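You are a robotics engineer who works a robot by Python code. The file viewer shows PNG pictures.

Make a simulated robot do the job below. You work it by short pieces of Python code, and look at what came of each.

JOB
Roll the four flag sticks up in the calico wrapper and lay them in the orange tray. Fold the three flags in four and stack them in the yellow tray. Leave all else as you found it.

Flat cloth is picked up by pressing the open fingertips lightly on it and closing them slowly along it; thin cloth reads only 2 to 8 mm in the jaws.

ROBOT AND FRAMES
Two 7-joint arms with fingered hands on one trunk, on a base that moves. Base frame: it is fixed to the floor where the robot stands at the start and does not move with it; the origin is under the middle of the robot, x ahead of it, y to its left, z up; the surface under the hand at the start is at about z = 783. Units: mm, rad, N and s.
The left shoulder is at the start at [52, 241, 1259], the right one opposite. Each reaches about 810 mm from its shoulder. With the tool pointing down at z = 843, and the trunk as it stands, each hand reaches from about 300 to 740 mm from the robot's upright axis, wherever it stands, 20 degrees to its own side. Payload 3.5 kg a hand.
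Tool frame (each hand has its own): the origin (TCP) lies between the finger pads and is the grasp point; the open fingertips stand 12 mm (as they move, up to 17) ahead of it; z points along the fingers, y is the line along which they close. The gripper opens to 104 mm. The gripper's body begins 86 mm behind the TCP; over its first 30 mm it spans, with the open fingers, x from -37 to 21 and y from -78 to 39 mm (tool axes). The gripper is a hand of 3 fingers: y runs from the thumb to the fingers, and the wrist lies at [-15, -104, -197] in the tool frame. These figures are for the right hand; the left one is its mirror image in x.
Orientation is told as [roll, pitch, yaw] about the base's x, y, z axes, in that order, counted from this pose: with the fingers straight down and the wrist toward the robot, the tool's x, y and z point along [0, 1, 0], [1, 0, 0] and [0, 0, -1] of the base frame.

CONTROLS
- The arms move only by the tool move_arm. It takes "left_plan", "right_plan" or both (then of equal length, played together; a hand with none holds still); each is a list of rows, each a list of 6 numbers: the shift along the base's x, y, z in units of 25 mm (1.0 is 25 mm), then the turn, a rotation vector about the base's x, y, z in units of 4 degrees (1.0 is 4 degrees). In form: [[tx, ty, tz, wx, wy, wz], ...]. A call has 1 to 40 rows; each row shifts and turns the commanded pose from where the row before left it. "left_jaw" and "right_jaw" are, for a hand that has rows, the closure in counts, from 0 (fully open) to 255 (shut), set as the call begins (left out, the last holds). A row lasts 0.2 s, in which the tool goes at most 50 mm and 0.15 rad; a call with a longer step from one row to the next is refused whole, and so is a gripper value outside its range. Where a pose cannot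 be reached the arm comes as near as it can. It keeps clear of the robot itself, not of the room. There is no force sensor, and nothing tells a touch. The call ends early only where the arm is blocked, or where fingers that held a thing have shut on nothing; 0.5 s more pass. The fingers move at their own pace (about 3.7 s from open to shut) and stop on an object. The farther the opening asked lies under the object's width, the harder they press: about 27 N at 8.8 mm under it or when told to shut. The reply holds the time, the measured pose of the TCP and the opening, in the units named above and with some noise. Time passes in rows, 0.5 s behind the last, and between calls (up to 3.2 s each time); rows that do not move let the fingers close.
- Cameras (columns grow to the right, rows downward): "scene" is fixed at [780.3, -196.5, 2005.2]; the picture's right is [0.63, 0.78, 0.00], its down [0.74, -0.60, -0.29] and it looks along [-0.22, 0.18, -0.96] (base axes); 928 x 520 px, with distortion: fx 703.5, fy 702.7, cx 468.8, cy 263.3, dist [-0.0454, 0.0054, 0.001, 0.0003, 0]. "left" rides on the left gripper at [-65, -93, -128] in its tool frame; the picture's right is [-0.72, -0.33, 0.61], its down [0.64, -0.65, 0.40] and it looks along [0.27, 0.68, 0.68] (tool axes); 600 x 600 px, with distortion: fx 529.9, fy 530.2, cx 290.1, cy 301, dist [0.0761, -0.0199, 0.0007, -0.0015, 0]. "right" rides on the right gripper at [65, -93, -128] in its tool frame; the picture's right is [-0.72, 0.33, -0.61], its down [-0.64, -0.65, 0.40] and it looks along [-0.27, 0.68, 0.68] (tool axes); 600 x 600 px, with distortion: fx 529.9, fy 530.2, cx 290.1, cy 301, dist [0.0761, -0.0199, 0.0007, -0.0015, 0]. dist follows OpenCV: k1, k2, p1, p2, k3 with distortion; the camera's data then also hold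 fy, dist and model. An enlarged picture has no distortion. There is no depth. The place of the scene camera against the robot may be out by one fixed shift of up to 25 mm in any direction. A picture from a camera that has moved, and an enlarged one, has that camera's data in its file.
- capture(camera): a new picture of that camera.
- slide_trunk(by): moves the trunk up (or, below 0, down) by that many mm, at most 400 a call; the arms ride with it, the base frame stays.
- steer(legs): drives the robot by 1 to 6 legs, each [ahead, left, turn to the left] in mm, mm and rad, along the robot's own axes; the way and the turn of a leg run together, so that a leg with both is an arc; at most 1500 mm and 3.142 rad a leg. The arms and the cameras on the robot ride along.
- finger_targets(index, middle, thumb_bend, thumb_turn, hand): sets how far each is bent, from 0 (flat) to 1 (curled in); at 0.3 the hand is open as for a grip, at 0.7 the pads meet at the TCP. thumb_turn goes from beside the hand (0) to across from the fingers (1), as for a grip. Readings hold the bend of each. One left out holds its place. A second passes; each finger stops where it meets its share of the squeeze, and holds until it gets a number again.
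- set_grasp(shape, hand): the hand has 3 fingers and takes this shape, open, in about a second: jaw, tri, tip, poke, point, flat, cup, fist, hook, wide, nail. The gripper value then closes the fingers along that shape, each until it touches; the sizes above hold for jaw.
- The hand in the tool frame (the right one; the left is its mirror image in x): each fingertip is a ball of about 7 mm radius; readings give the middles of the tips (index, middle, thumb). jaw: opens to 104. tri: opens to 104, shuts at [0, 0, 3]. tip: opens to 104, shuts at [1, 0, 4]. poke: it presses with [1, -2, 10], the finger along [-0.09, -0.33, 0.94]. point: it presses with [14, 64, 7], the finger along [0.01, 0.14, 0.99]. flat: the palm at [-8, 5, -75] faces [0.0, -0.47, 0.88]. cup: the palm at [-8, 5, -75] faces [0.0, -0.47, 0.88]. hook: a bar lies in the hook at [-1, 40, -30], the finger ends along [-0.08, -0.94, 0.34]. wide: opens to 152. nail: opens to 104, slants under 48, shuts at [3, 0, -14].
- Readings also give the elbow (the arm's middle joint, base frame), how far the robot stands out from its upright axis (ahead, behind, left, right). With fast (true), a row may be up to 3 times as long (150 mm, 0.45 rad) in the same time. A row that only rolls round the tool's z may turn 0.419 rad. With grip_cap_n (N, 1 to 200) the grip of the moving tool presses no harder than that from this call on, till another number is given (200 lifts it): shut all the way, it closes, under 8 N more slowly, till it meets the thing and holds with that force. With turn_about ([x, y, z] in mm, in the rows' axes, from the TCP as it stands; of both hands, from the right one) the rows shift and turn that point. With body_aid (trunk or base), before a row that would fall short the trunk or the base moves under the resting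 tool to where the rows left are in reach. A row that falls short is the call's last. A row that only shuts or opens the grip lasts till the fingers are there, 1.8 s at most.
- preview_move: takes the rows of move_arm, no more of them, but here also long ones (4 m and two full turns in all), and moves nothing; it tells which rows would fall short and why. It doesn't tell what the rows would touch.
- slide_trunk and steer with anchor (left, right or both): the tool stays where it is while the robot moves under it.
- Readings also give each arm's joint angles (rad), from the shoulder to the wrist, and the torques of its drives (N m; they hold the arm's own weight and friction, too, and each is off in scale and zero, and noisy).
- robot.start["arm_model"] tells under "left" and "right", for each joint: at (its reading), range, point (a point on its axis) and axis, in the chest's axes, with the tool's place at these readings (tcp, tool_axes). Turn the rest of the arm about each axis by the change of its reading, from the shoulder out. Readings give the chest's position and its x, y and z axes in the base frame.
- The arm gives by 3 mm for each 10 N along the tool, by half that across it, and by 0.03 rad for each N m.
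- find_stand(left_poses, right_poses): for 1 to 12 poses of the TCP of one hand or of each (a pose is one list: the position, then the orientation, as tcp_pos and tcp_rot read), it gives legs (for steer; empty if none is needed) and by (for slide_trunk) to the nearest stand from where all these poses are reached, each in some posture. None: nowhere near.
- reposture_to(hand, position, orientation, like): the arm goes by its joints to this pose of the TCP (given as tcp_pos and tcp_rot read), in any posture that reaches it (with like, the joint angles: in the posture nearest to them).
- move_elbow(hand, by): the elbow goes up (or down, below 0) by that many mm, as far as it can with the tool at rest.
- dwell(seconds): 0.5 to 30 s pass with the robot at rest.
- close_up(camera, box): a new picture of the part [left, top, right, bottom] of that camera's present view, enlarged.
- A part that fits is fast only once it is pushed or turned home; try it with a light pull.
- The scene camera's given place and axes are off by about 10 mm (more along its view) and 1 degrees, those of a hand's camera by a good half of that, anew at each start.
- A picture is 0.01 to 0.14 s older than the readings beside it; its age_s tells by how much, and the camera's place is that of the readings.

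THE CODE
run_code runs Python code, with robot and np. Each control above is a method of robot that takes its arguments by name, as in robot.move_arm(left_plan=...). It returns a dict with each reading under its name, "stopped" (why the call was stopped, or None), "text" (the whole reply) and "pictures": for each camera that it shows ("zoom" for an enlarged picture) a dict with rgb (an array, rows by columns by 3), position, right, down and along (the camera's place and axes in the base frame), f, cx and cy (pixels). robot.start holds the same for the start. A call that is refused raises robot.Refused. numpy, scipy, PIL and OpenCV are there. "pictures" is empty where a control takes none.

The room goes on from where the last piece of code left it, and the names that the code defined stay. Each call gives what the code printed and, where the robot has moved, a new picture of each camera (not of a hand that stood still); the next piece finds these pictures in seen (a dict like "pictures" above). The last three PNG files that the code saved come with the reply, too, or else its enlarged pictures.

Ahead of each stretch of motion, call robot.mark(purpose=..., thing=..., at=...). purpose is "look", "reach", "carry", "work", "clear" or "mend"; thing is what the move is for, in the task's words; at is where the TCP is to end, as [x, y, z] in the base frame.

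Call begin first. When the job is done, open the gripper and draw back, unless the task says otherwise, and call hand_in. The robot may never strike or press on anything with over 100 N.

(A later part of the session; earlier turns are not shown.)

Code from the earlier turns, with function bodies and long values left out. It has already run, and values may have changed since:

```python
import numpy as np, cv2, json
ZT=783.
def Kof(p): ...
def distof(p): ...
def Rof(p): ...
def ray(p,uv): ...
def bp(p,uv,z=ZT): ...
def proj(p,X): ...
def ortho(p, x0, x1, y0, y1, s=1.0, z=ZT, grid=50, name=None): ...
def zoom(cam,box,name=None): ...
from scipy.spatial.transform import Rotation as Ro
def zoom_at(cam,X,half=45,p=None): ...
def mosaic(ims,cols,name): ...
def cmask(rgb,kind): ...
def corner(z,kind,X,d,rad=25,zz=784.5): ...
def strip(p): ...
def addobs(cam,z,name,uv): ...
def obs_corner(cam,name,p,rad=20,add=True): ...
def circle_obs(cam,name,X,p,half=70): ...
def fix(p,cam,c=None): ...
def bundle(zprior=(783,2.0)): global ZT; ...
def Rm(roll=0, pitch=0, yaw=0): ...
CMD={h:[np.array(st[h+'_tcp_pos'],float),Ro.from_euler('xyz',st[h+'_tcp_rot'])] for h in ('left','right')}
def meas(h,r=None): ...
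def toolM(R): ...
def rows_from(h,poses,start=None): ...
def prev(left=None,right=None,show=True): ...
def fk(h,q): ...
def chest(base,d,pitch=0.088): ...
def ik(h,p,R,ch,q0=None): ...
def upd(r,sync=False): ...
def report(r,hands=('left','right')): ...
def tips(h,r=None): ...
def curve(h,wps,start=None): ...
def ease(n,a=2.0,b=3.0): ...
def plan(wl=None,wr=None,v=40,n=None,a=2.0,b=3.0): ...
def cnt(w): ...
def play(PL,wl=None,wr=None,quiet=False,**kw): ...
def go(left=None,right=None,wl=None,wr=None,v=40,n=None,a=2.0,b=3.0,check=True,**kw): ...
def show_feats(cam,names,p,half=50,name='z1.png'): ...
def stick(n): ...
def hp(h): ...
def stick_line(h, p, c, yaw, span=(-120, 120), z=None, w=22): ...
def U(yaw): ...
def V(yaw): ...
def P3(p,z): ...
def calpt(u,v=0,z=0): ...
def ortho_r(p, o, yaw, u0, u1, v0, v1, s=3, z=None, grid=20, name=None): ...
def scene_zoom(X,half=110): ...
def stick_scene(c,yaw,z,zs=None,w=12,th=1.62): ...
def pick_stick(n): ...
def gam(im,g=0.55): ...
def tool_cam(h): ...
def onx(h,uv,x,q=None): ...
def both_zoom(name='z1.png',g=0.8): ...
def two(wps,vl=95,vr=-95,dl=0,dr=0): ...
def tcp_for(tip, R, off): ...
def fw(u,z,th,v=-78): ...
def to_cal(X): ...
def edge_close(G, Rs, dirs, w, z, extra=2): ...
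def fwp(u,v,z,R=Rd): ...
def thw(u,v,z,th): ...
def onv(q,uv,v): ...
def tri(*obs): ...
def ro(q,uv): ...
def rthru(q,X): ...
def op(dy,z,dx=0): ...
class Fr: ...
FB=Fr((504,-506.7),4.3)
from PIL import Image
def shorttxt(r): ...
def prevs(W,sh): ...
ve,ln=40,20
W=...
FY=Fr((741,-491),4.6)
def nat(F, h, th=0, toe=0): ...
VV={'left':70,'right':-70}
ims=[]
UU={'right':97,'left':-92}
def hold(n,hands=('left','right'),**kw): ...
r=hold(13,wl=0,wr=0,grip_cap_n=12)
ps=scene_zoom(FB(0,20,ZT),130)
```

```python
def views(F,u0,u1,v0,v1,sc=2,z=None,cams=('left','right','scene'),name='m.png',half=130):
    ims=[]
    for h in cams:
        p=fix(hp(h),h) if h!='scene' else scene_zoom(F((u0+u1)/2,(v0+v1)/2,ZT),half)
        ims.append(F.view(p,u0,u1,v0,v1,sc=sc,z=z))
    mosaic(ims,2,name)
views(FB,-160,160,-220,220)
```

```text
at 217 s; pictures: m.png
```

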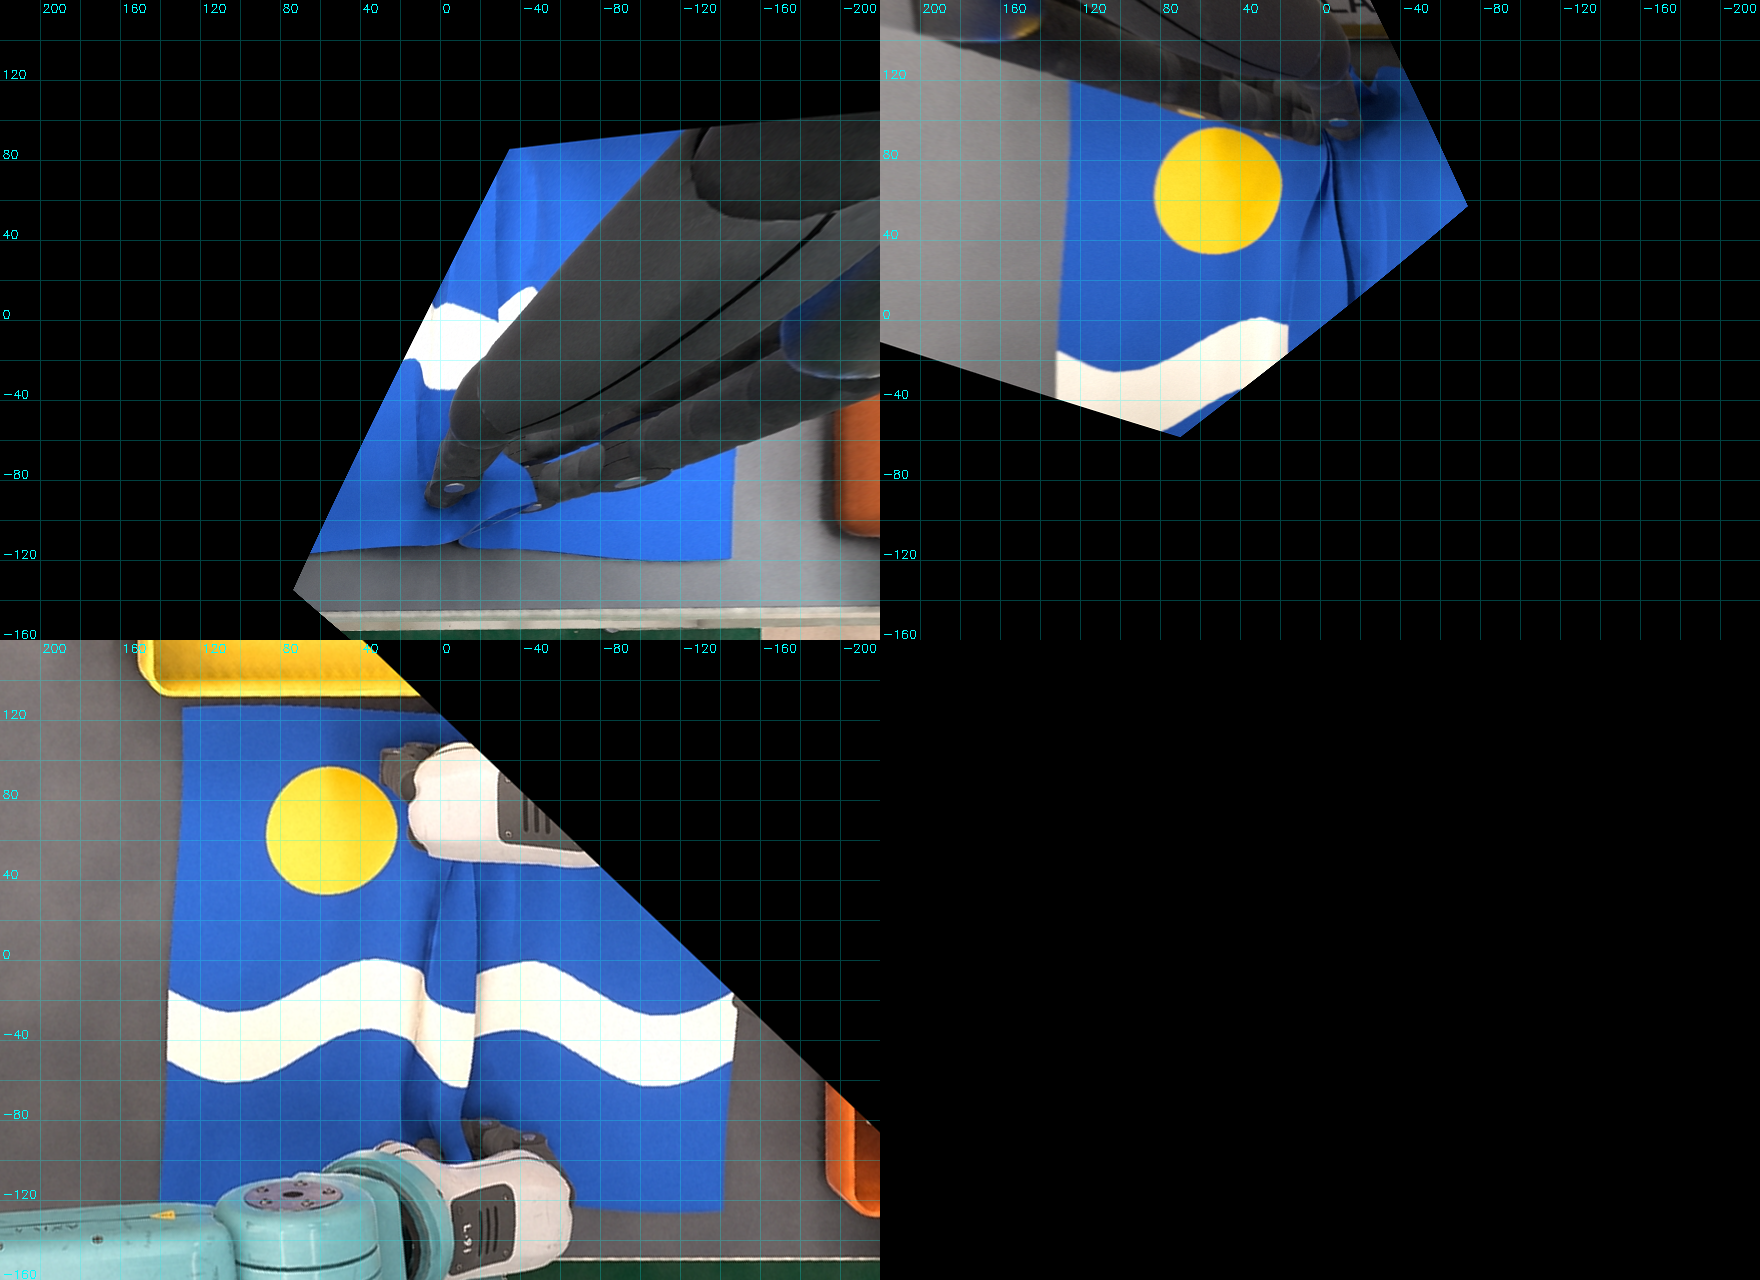

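```python
VO={'left':0,'right':6}   # offset of the real pinch from the TCP line
robot.mark(purpose='work',thing='blue flag, first fold',at=FB(97,-140,955).tolist())
W={h:[(FB(UU[h],-8+VO[h]/2,830),FB.side(h,0)),(FB(UU[h],-55+VO[h],905),FB.side(h,0)),(FB(UU[h],-140+VO[h],955),FB.side(h,0))] for h in UU}
r=go(W['left'],W['right'],v=28)
ps=scene_zoom(FB(0,-40,850),130); Image.fromarray(ps['rgb']).save('z.png')
```

```text
left t=219.8 [ 423.1 -653.3  955.1] rpy [ -0.1  -0.2 -85.5] err [ 0.3 -0.1  0.1] w 1.2 tips [[418.2, -662.7, 952.5], [435.5, -656.7, 950.2], [422.7, -645.6, 952.3]] elbow [423.0, -275.0, 1087.0]
right t=219.8 [ 610.5 -632.8  955.5] rpy [ 0.1 -0.5 94.4] err [-0.3  0.2  0.5] w 0.0 tips [[608.1, -632.7, 952.2], [621.1, -632.4, 951.7], [612.5, -647.2, 952.0]] elbow [409.0, -886.0, 1077.0]
at 220 s; pictures: scene, right, left, z.png
```

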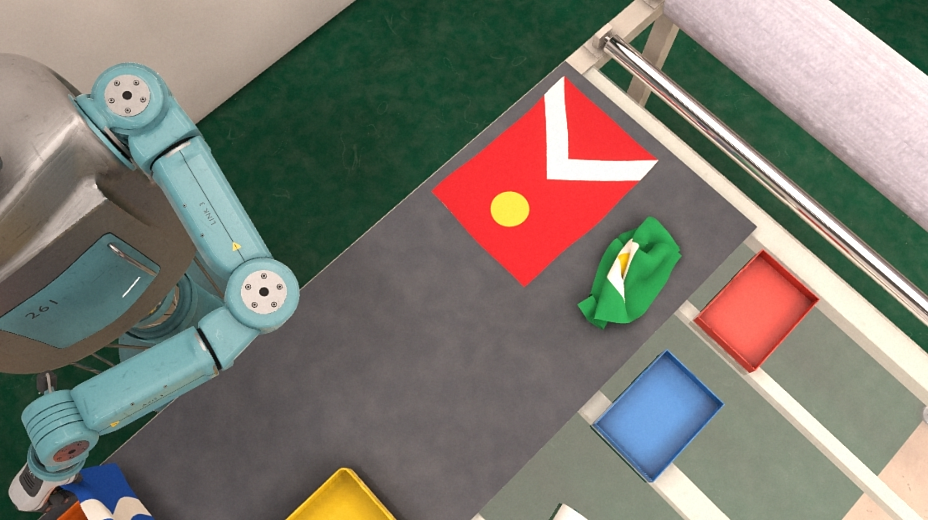

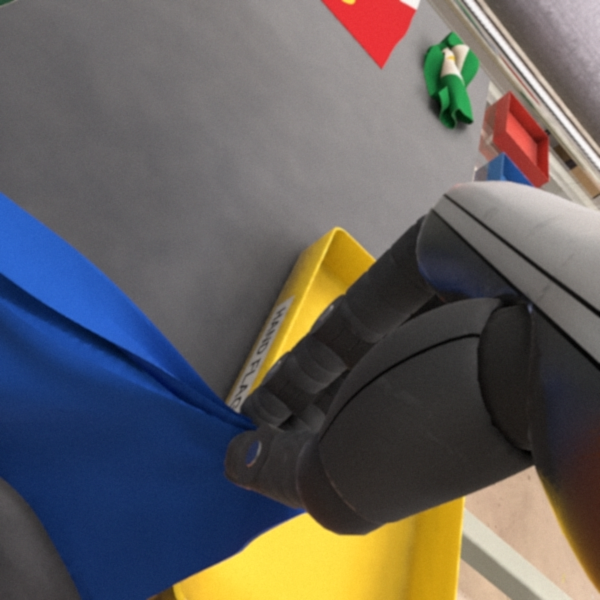

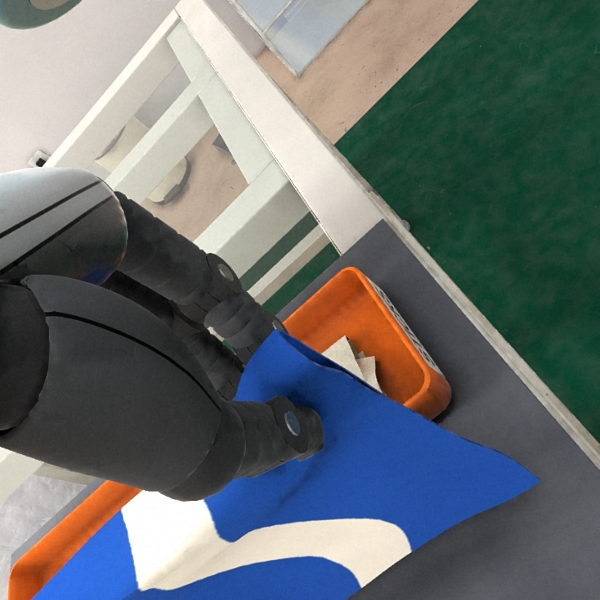

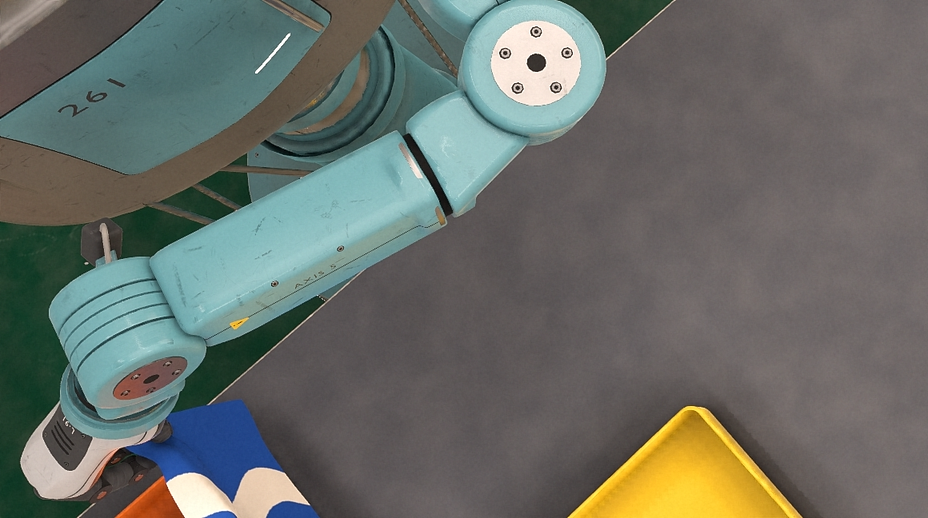

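```python
W={h:[(FB(UU[h],-95+VO[h],925),FB.side(h,3)),(FB(UU[h],-25+VO[h],855),FB.side(h,13)),(FB(UU[h],48+VO[h],802),FB.side(h,22))] for h in UU}
r=go(W['left'],W['right'],v=20)
views(FB,-160,160,-200,200)
```

```text
left t=224.9 [ 409.1 -465.6  802.5] rpy [  0.1 -22.2 -85.7] err [0.4 0.1 0.5] w 1.2 tips [[405.9, -476.2, 804.2], [421.6, -470.5, 799.6], [408.9, -459.5, 797.0]] elbow [299.0, -48.0, 1021.0]
right t=224.9 [ 596.6 -445.9  802.6] rpy [-0.  21.6 94.1] err [-0.1 -0.3  0.6] w 0.0 tips [[594.3, -447.0, 799.4], [607.3, -447.0, 799.3], [598.5, -460.5, 804.8]] elbow [438.0, -686.0, 1048.0]
at 225 s; pictures: scene, right, left, m.png
```

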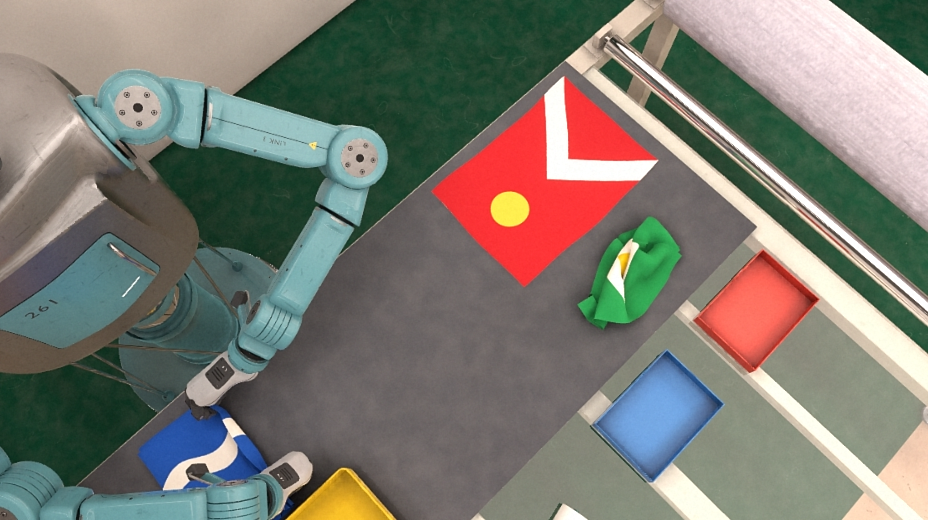

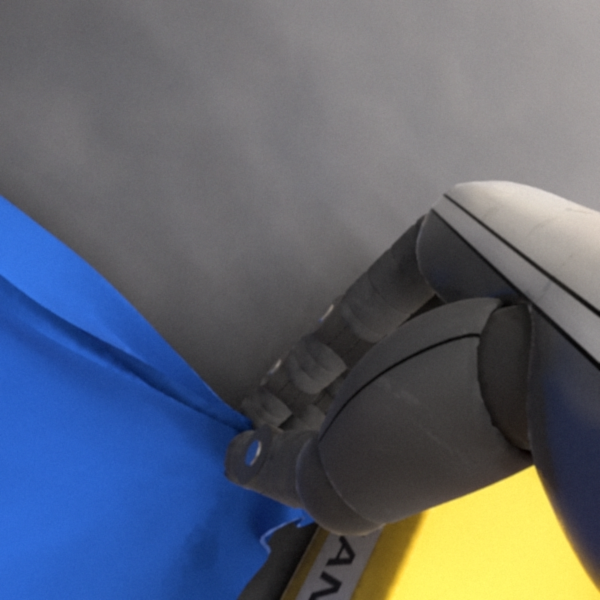

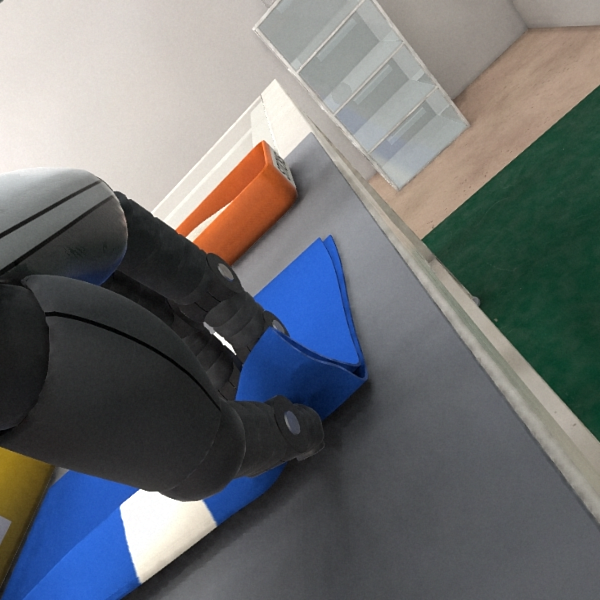

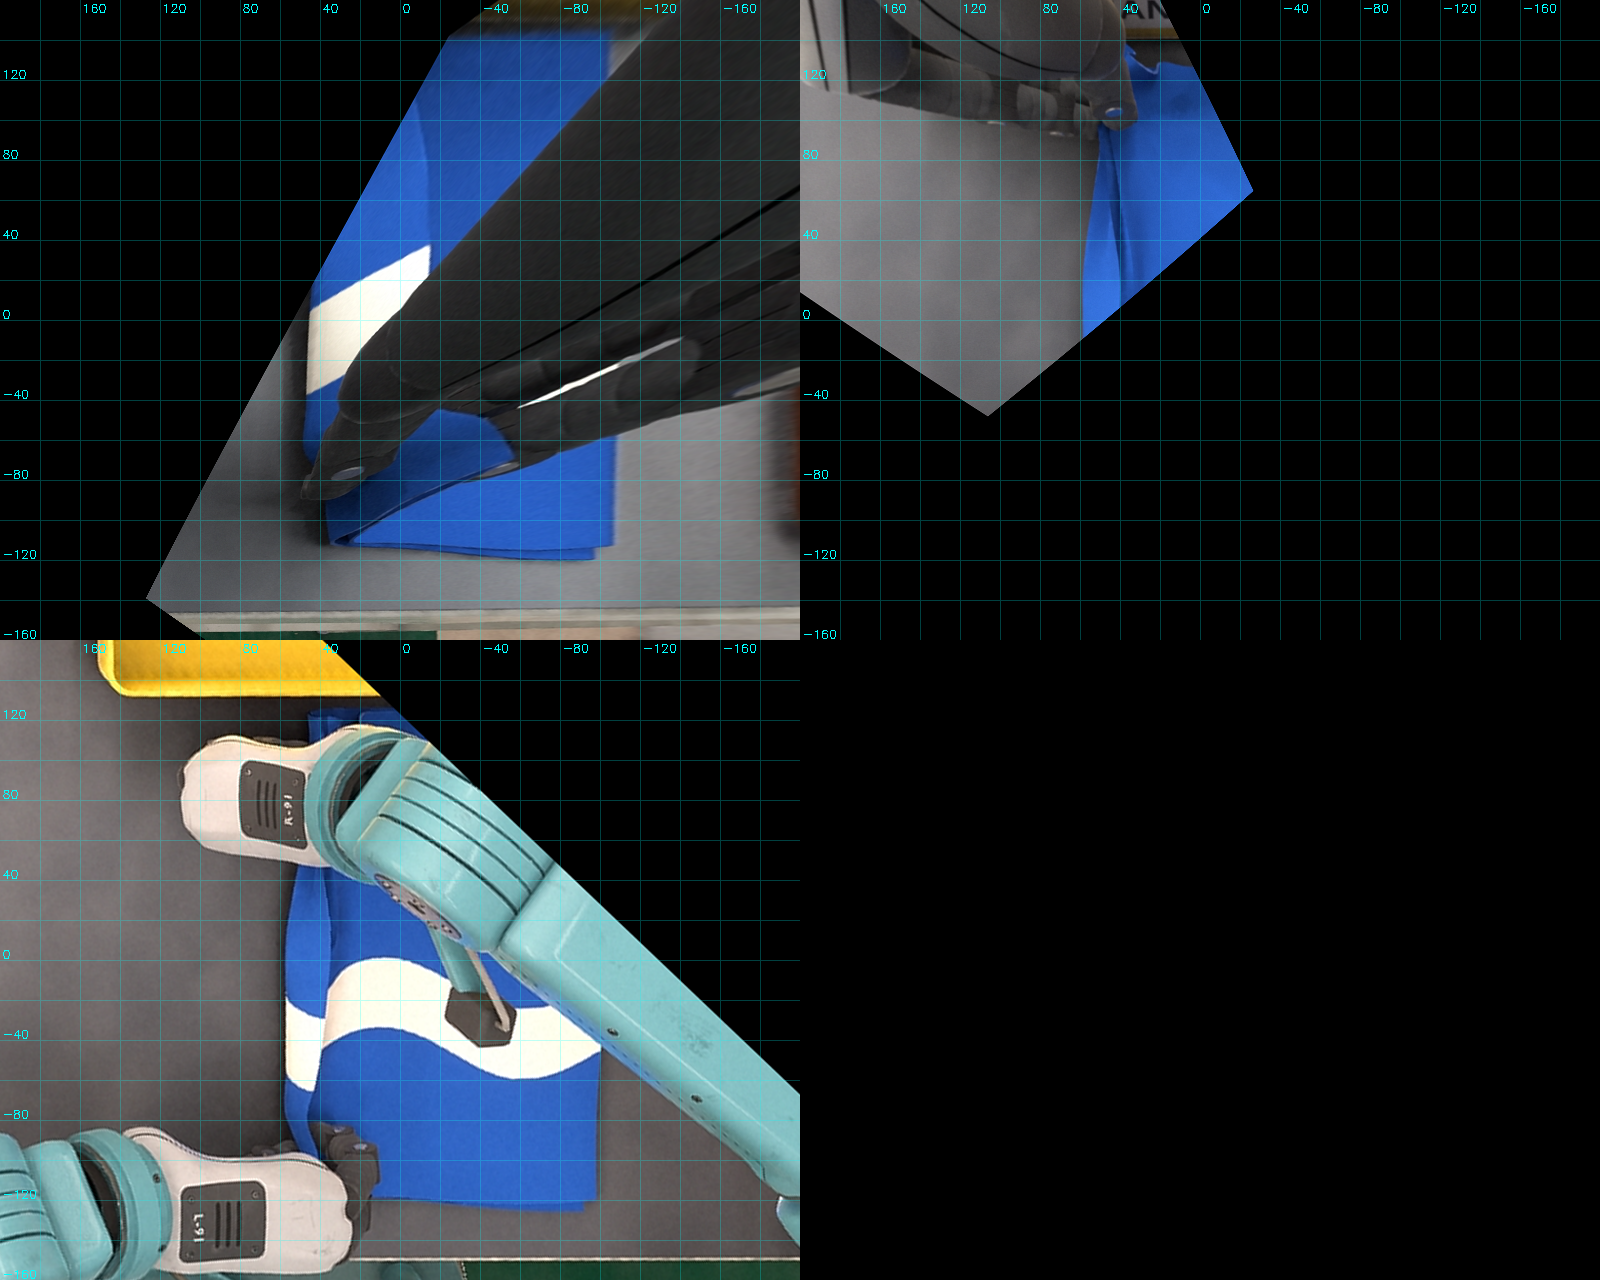

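```python
def seq(h,keys):
    # keys: list of (n rows, pos, R); linear pieces
    p,R=CMD[h]; out=[]
    for n,q,Q in keys:
        rv=(Q*R.inv()).as_rotvec()
        for i in range(1,n+1): out.append((p+(np.array(q)-p)*i/n,Ro.from_rotvec(rv*i/n)*R))
        p,R=np.array(q,float),Q
    return out
PL={h:seq(h,[(2,FB(UU[h],50+VO[h]/2,801),FB.side(h,19)),(3,FB(UU[h],66,799),FB.side(h,7)),(5,FB(UU[h],118,798.5),FB.side(h,4)),(2,FB(UU[h],128,830),FB.side(h,0))]) for h in UU}
print(shorttxt(prev(PL['left'],PL['right'],show=False)))
```

```text
OK
at 225 s; pictures: scene
```

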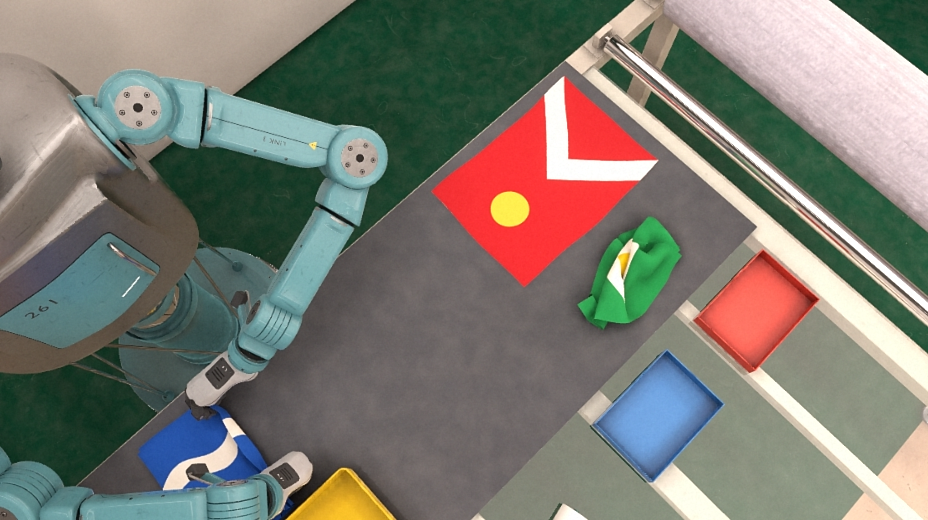

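```python
r=play(PL,wl=28,wr=28)
views(FB,-160,160,-200,200)
```

```text
right t=227.9 [ 591.1 -372.   830. ] rpy [-0.1 -0.4 94.3] err [-0.  -0.2  0. ] w 25.8 tips [[584.0, -351.4, 826.4], [599.9, -350.3, 825.8], [593.0, -393.5, 827.4]] elbow [431.0, -688.0, 1033.0]
left t=227.9 [ 402.6 -385.4  830.4] rpy [  0.3  -0.3 -85.5] err [-0.1  0.6  0.4] w 28.2 tips [[398.6, -407.4, 826.0], [415.6, -406.1, 826.7], [400.7, -362.9, 826.6]] elbow [303.0, -23.0, 1068.0]
at 228 s; pictures: scene, right, left, m.png
```

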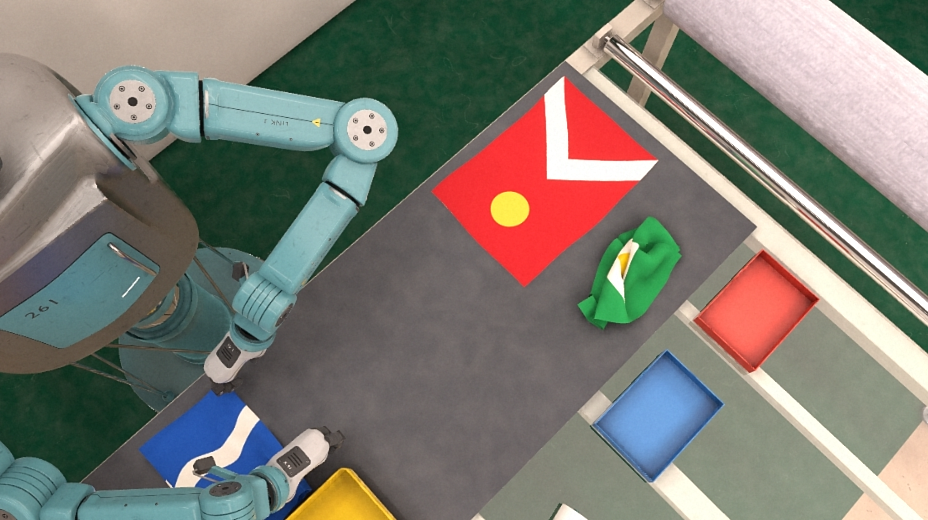

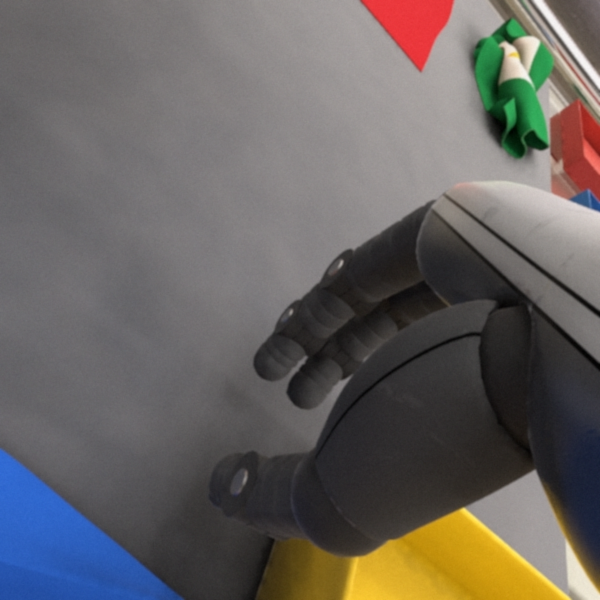

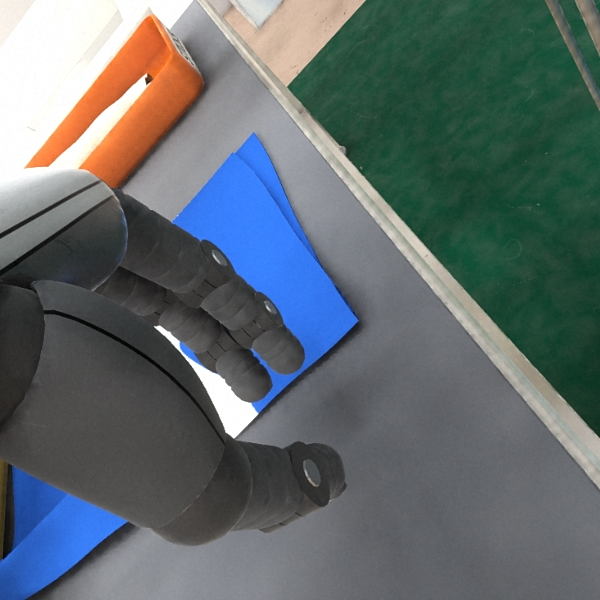

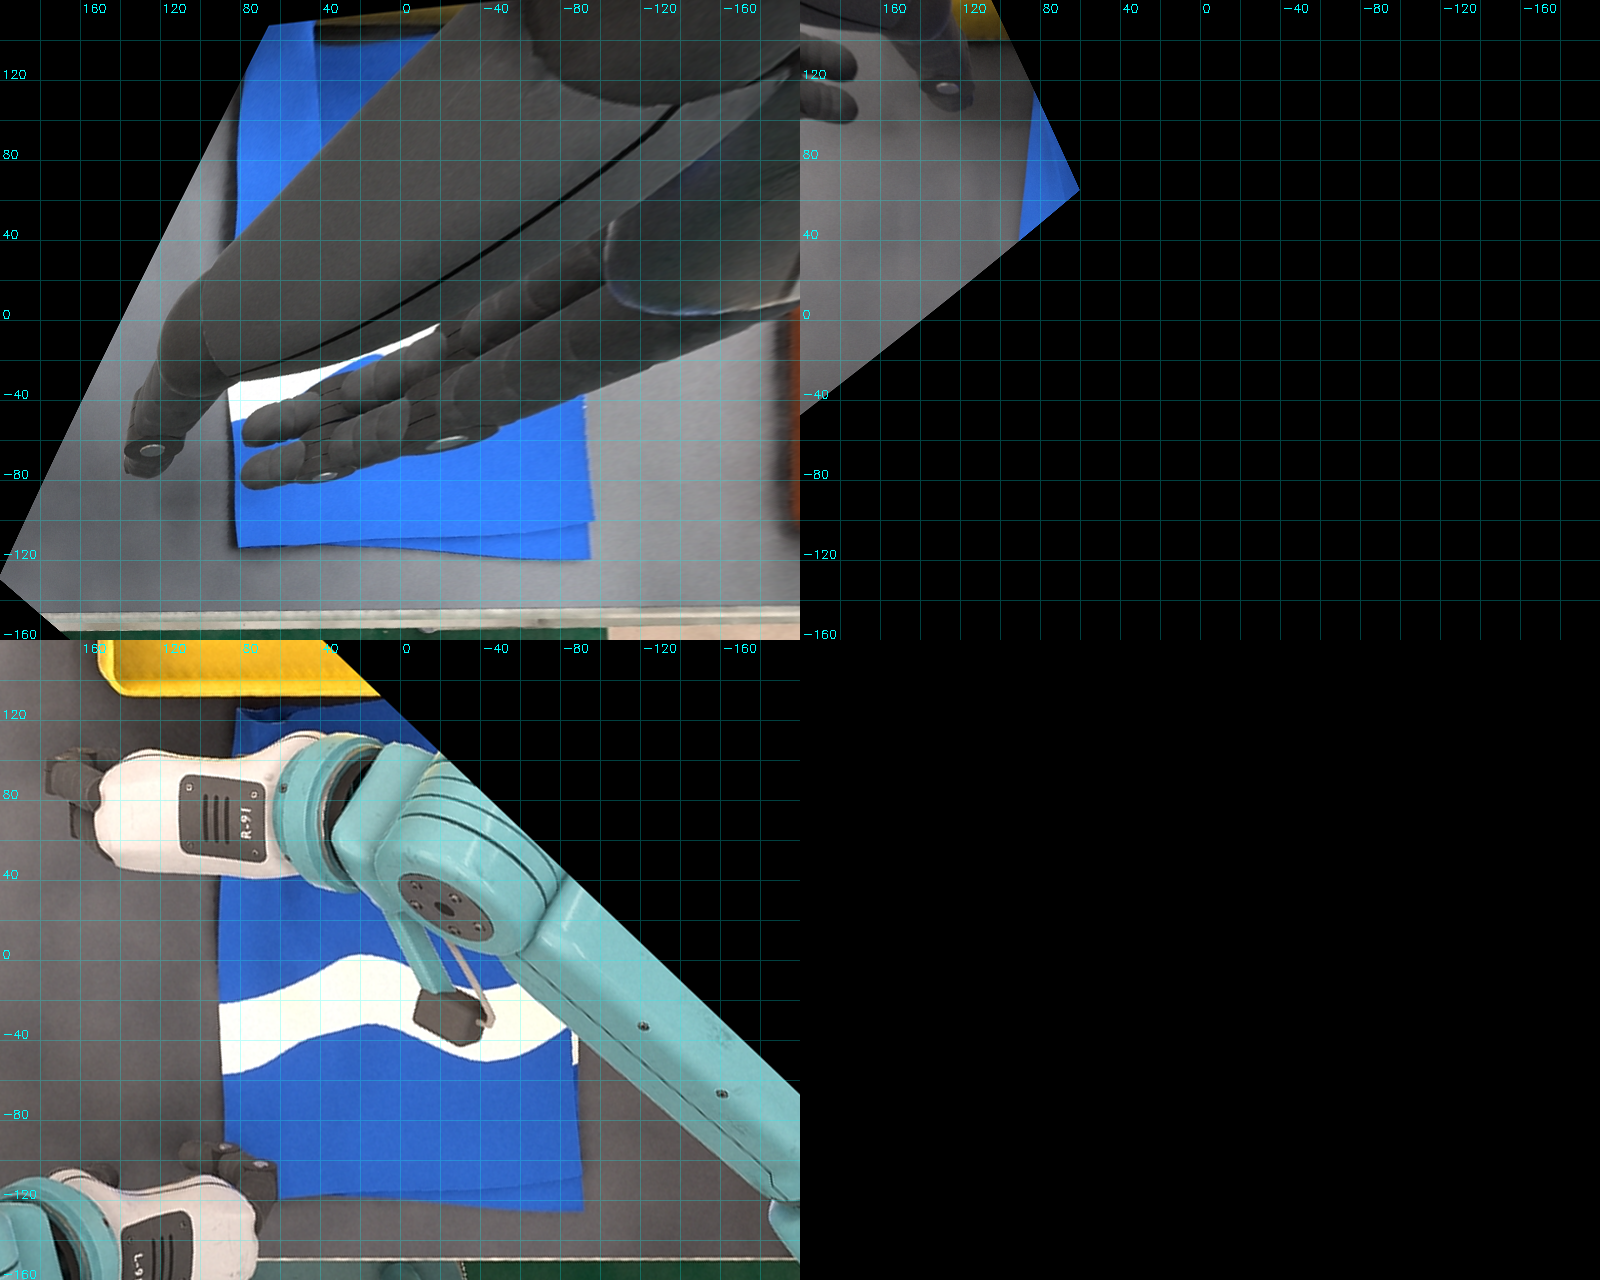

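```python
def nat(F,h,th=0,toe=7,roll=6,pitch=-0.2):  # natural grip; th>0: top of the hand leans toward the robot; roll: top leans outboard
    s=1 if h=='left' else -1
    return Ro.from_rotvec(-np.radians(th)*V(F.y))*Ro.from_rotvec(-s*np.radians(roll)*U(F.y))*Rm(0,pitch,F.y-s*toe)
SPH=[((65,-93,-128),22),((35,-95,-150),12),((-3,20,-15),22),((-3,35,-55),26),((-3,-30,-30),20),((-8,10,-100),31),((-8,-45,-100),33),((-12,-60,-145),42),((-15,-104,-197),52)]
def spheres(h,p,R):
    M=toolM(R); s=np.array([-1,1,1]) if h=='left' else np.ones(3)
    return np.array([p+M@(np.array(c)*s) for c,_ in SPH]),np.array([r for _,r in SPH])
def clearance(PL):
    n=max(len(v) for v in PL.values()); out=[]
    for i in range(n):
        q={h:(PL[h][min(i,len(PL[h])-1)] if h in PL else CMD[h]) for h in('left','right')}
        a,ra=spheres('left',*q['left']); b,rb=spheres('right',*q['right'])
        D=np.linalg.norm(a[:,None]-b[None],axis=2)-ra[:,None]-rb[None]
        out.append(round(D.min()))
    return out
G2={'left':(5,64),'right':(10,-68)}
W={'left':[(FB(-60,125,848),FB.side('left')*Rm(0,0,0) if False else nat(FB,'left',0,55,2)),(FB(*G2['left'],822),nat(FB,'left'))],
   'right':[(FB(70,30,850),nat(FB,'right',0,55,2)),(FB(*G2['right'],822),nat(FB,'right'))]}
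PL=plan(W['left'],W['right'],v=45); print(clearance(PL)); print(shorttxt(prev(PL['left'],PL['right'],show=False)))
print(toolM(nat(FB,'left'))[:,2],toolM(nat(FB,'right'))[:,2])
```

```text
[91, 86, 83, 81, 83, 85, 80, 78, 77, 78, 53, 28, 14, 9]
OK
[ 0.01132396 -0.1043957  -0.99447137] [-0.0044142   0.10491525 -0.99447137]
at 228 s; pictures: scene
```

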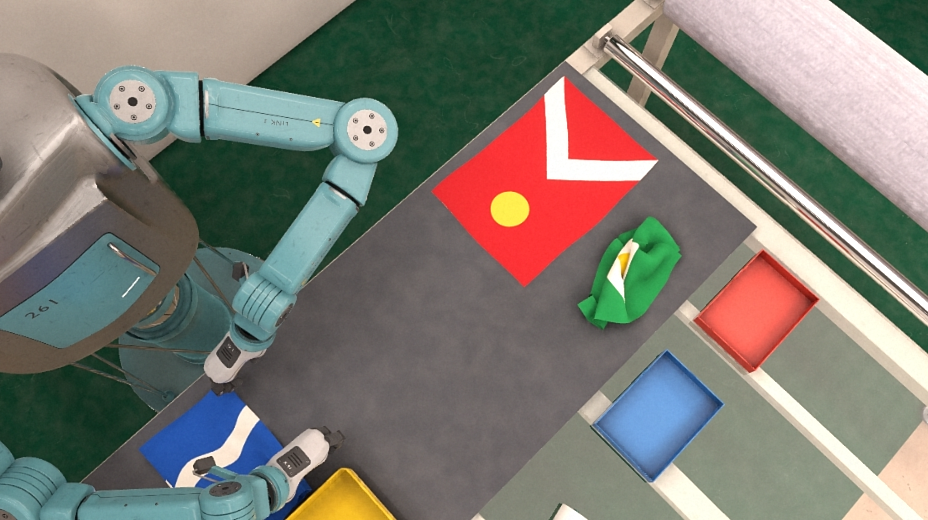

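```python
def nat(F,h,th=0,toe=9,roll=6,pitch=-0.6):
    s=1 if h=='left' else -1
    return Ro.from_rotvec(-np.radians(th)*V(F.y))*Rm(-s*roll,pitch,F.y-s*toe)
W={'left':[(FB(-60,125,848),nat(FB,'left',0,55,2)),(FB(*G2['left'],822),nat(FB,'left'))],
   'right':[(FB(70,30,850),nat(FB,'right',0,55,2)),(FB(*G2['right'],822),nat(FB,'right'))]}
PL=plan(W['left'],W['right'],v=45); print(clearance(PL))
robot.mark(purpose='reach',thing='blue flag, second fold',at=FB(10,-68,795).tolist())
r=go(W['left'],W['right'],v=45,wl=76,wr=76)
views(FB,-160,160,-200,200)
```

```text
[91, 86, 82, 82, 85, 82, 78, 76, 76, 63, 36, 21, 16]
left t=231.0 [ 504.4 -442.3  822.4] rpy [-5.7 -0.6 -4.8] err [0.2 0.2 0.4] w 77.2 tips [[549.3, -452.6, 819.7], [550.2, -435.0, 817.4], [458.3, -438.5, 818.9]] elbow [333.0, -130.0, 979.0]
right t=231.0 [ 518.7 -573.8  822.3] rpy [ 5.9 -0.8 13.4] err [-0.4 -0.   0.3] w 79.4 tips [[561.0, -557.5, 819.5], [564.6, -573.3, 817.8], [474.1, -584.2, 819.4]] elbow [319.0, -887.0, 962.0]
at 231 s; pictures: scene, right, left, m.png
```

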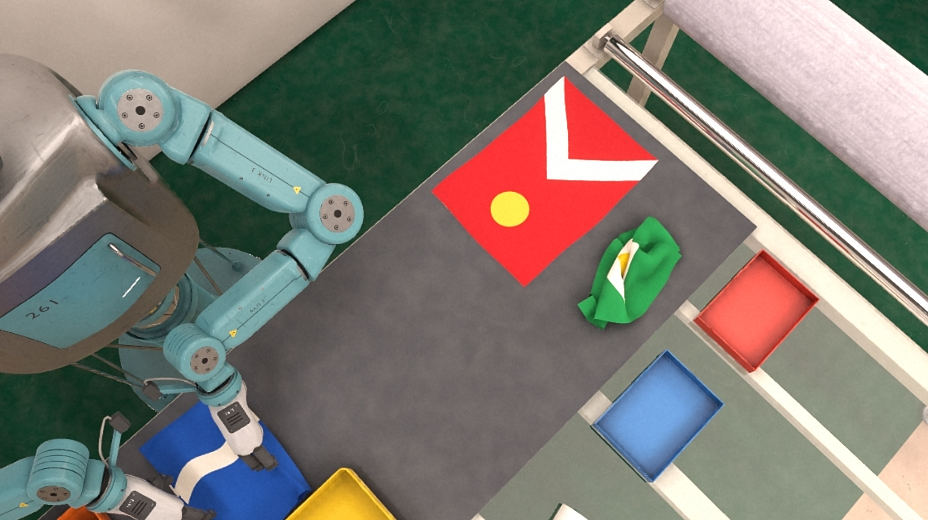

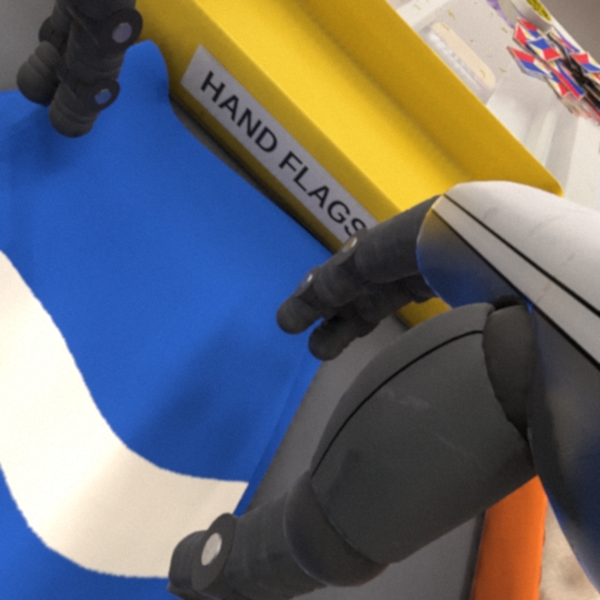

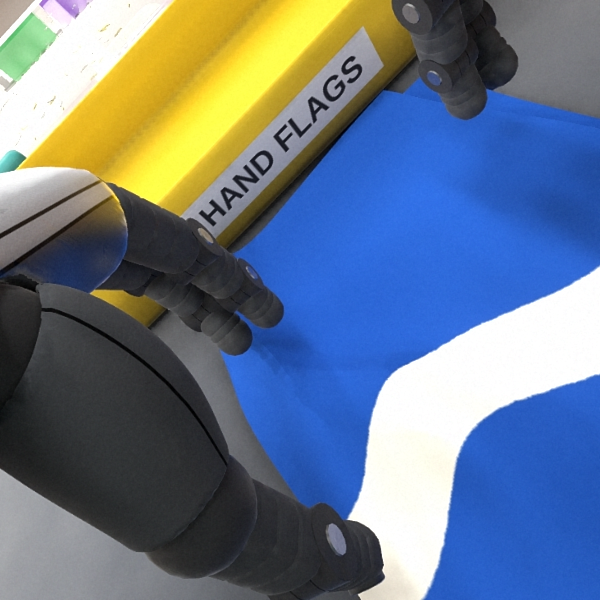

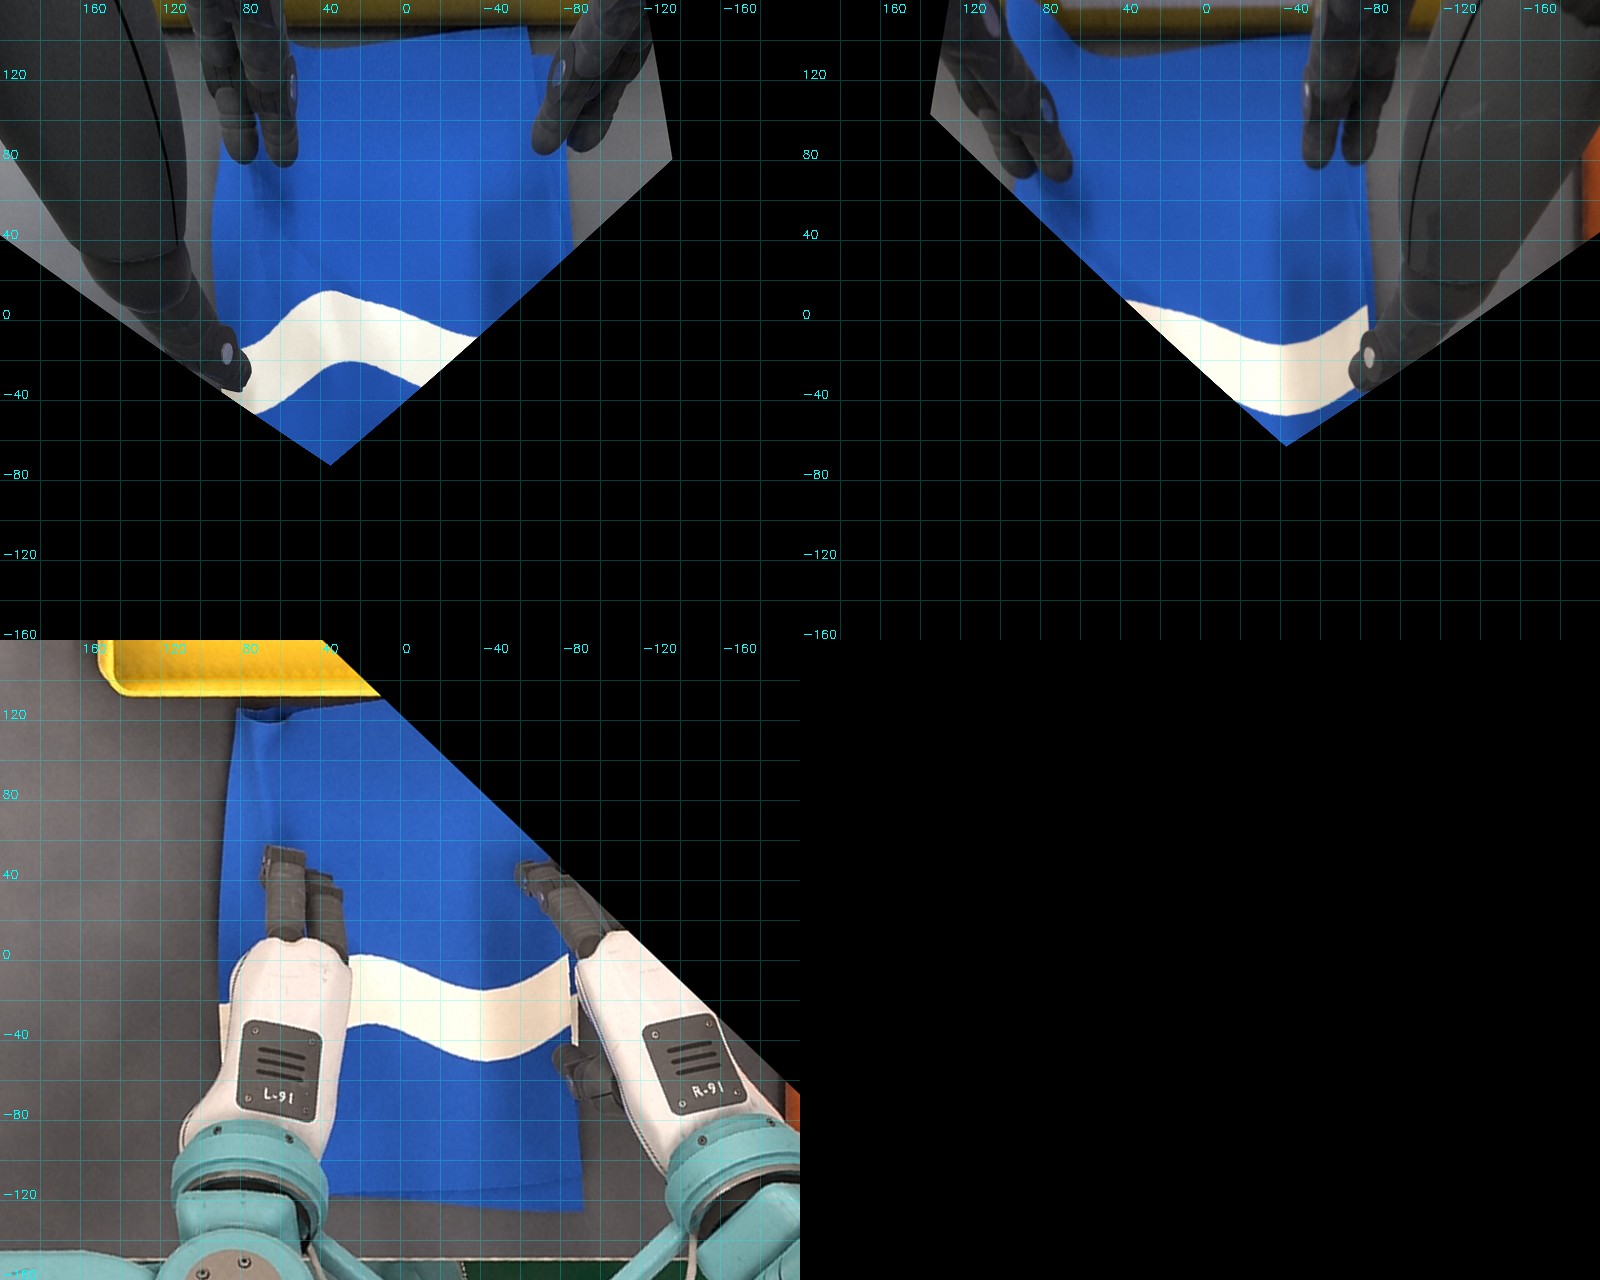

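```python
G2={'left':(6,67),'right':(11,-65)}
r=go(left=[(FB(*G2['left'],795.2),nat(FB,'left',pitch=-1.2))],right=[(FB(*G2['right'],795.0),nat(FB,'right',pitch=-1.2))],n=4)
r=hold(13,wl=0,wr=0,grip_cap_n=12)
print(r['left_fingertips'],r['right_fingertips'])
views(FB,-160,160,-200,200)
```

```text
left t=232.3 [ 504.8 -438.9  796.6] rpy [-6.  -1.2 -4.9] err [-0.2  0.5  1.4] w 77.2 tips [[549.7, -449.3, 794.4], [550.7, -431.7, 792.0], [458.7, -435.0, 792.6]] elbow [321.0, -126.0, 970.0]
right t=232.3 [ 519.  -571.   796.7] rpy [ 5.8 -1.3 13.5] err [-0.8 -0.3  1.7] w 73.6 tips [[557.8, -554.9, 794.7], [563.7, -571.2, 793.8], [475.8, -581.1, 793.1]] elbow [310.0, -885.0, 953.0]
left t=238.4 [ 504.2 -440.4  797.6] rpy [-6.2 -1.1 -5. ] err [-0.8 -1.   2.4] w 0.0 tips [[503.8, -448.4, 795.3], [511.5, -430.3, 793.9], [489.2, -439.7, 794.4]] elbow [322.0, -127.0, 970.0]
right t=238.4 [ 519.7 -570.2  797.2] rpy [ 5.9 -1.6 13.6] err [-0.1  0.5  2.2] w 7.2 tips [[526.2, -561.8, 794.7], [531.2, -579.4, 793.3], [512.7, -570.7, 796.1]] elbow [310.0, -884.1, 953.0]
[[-7.7, 0.3, 3.2], [11.0, 6.3, 2.7], [-0.3, -15.1, 3.0]] [[6.3, 8.2, 3.4], [-12.0, 8.9, 2.9], [1.1, -6.9, 1.0]]
at 238 s; pictures: scene, right, left, m.png
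```

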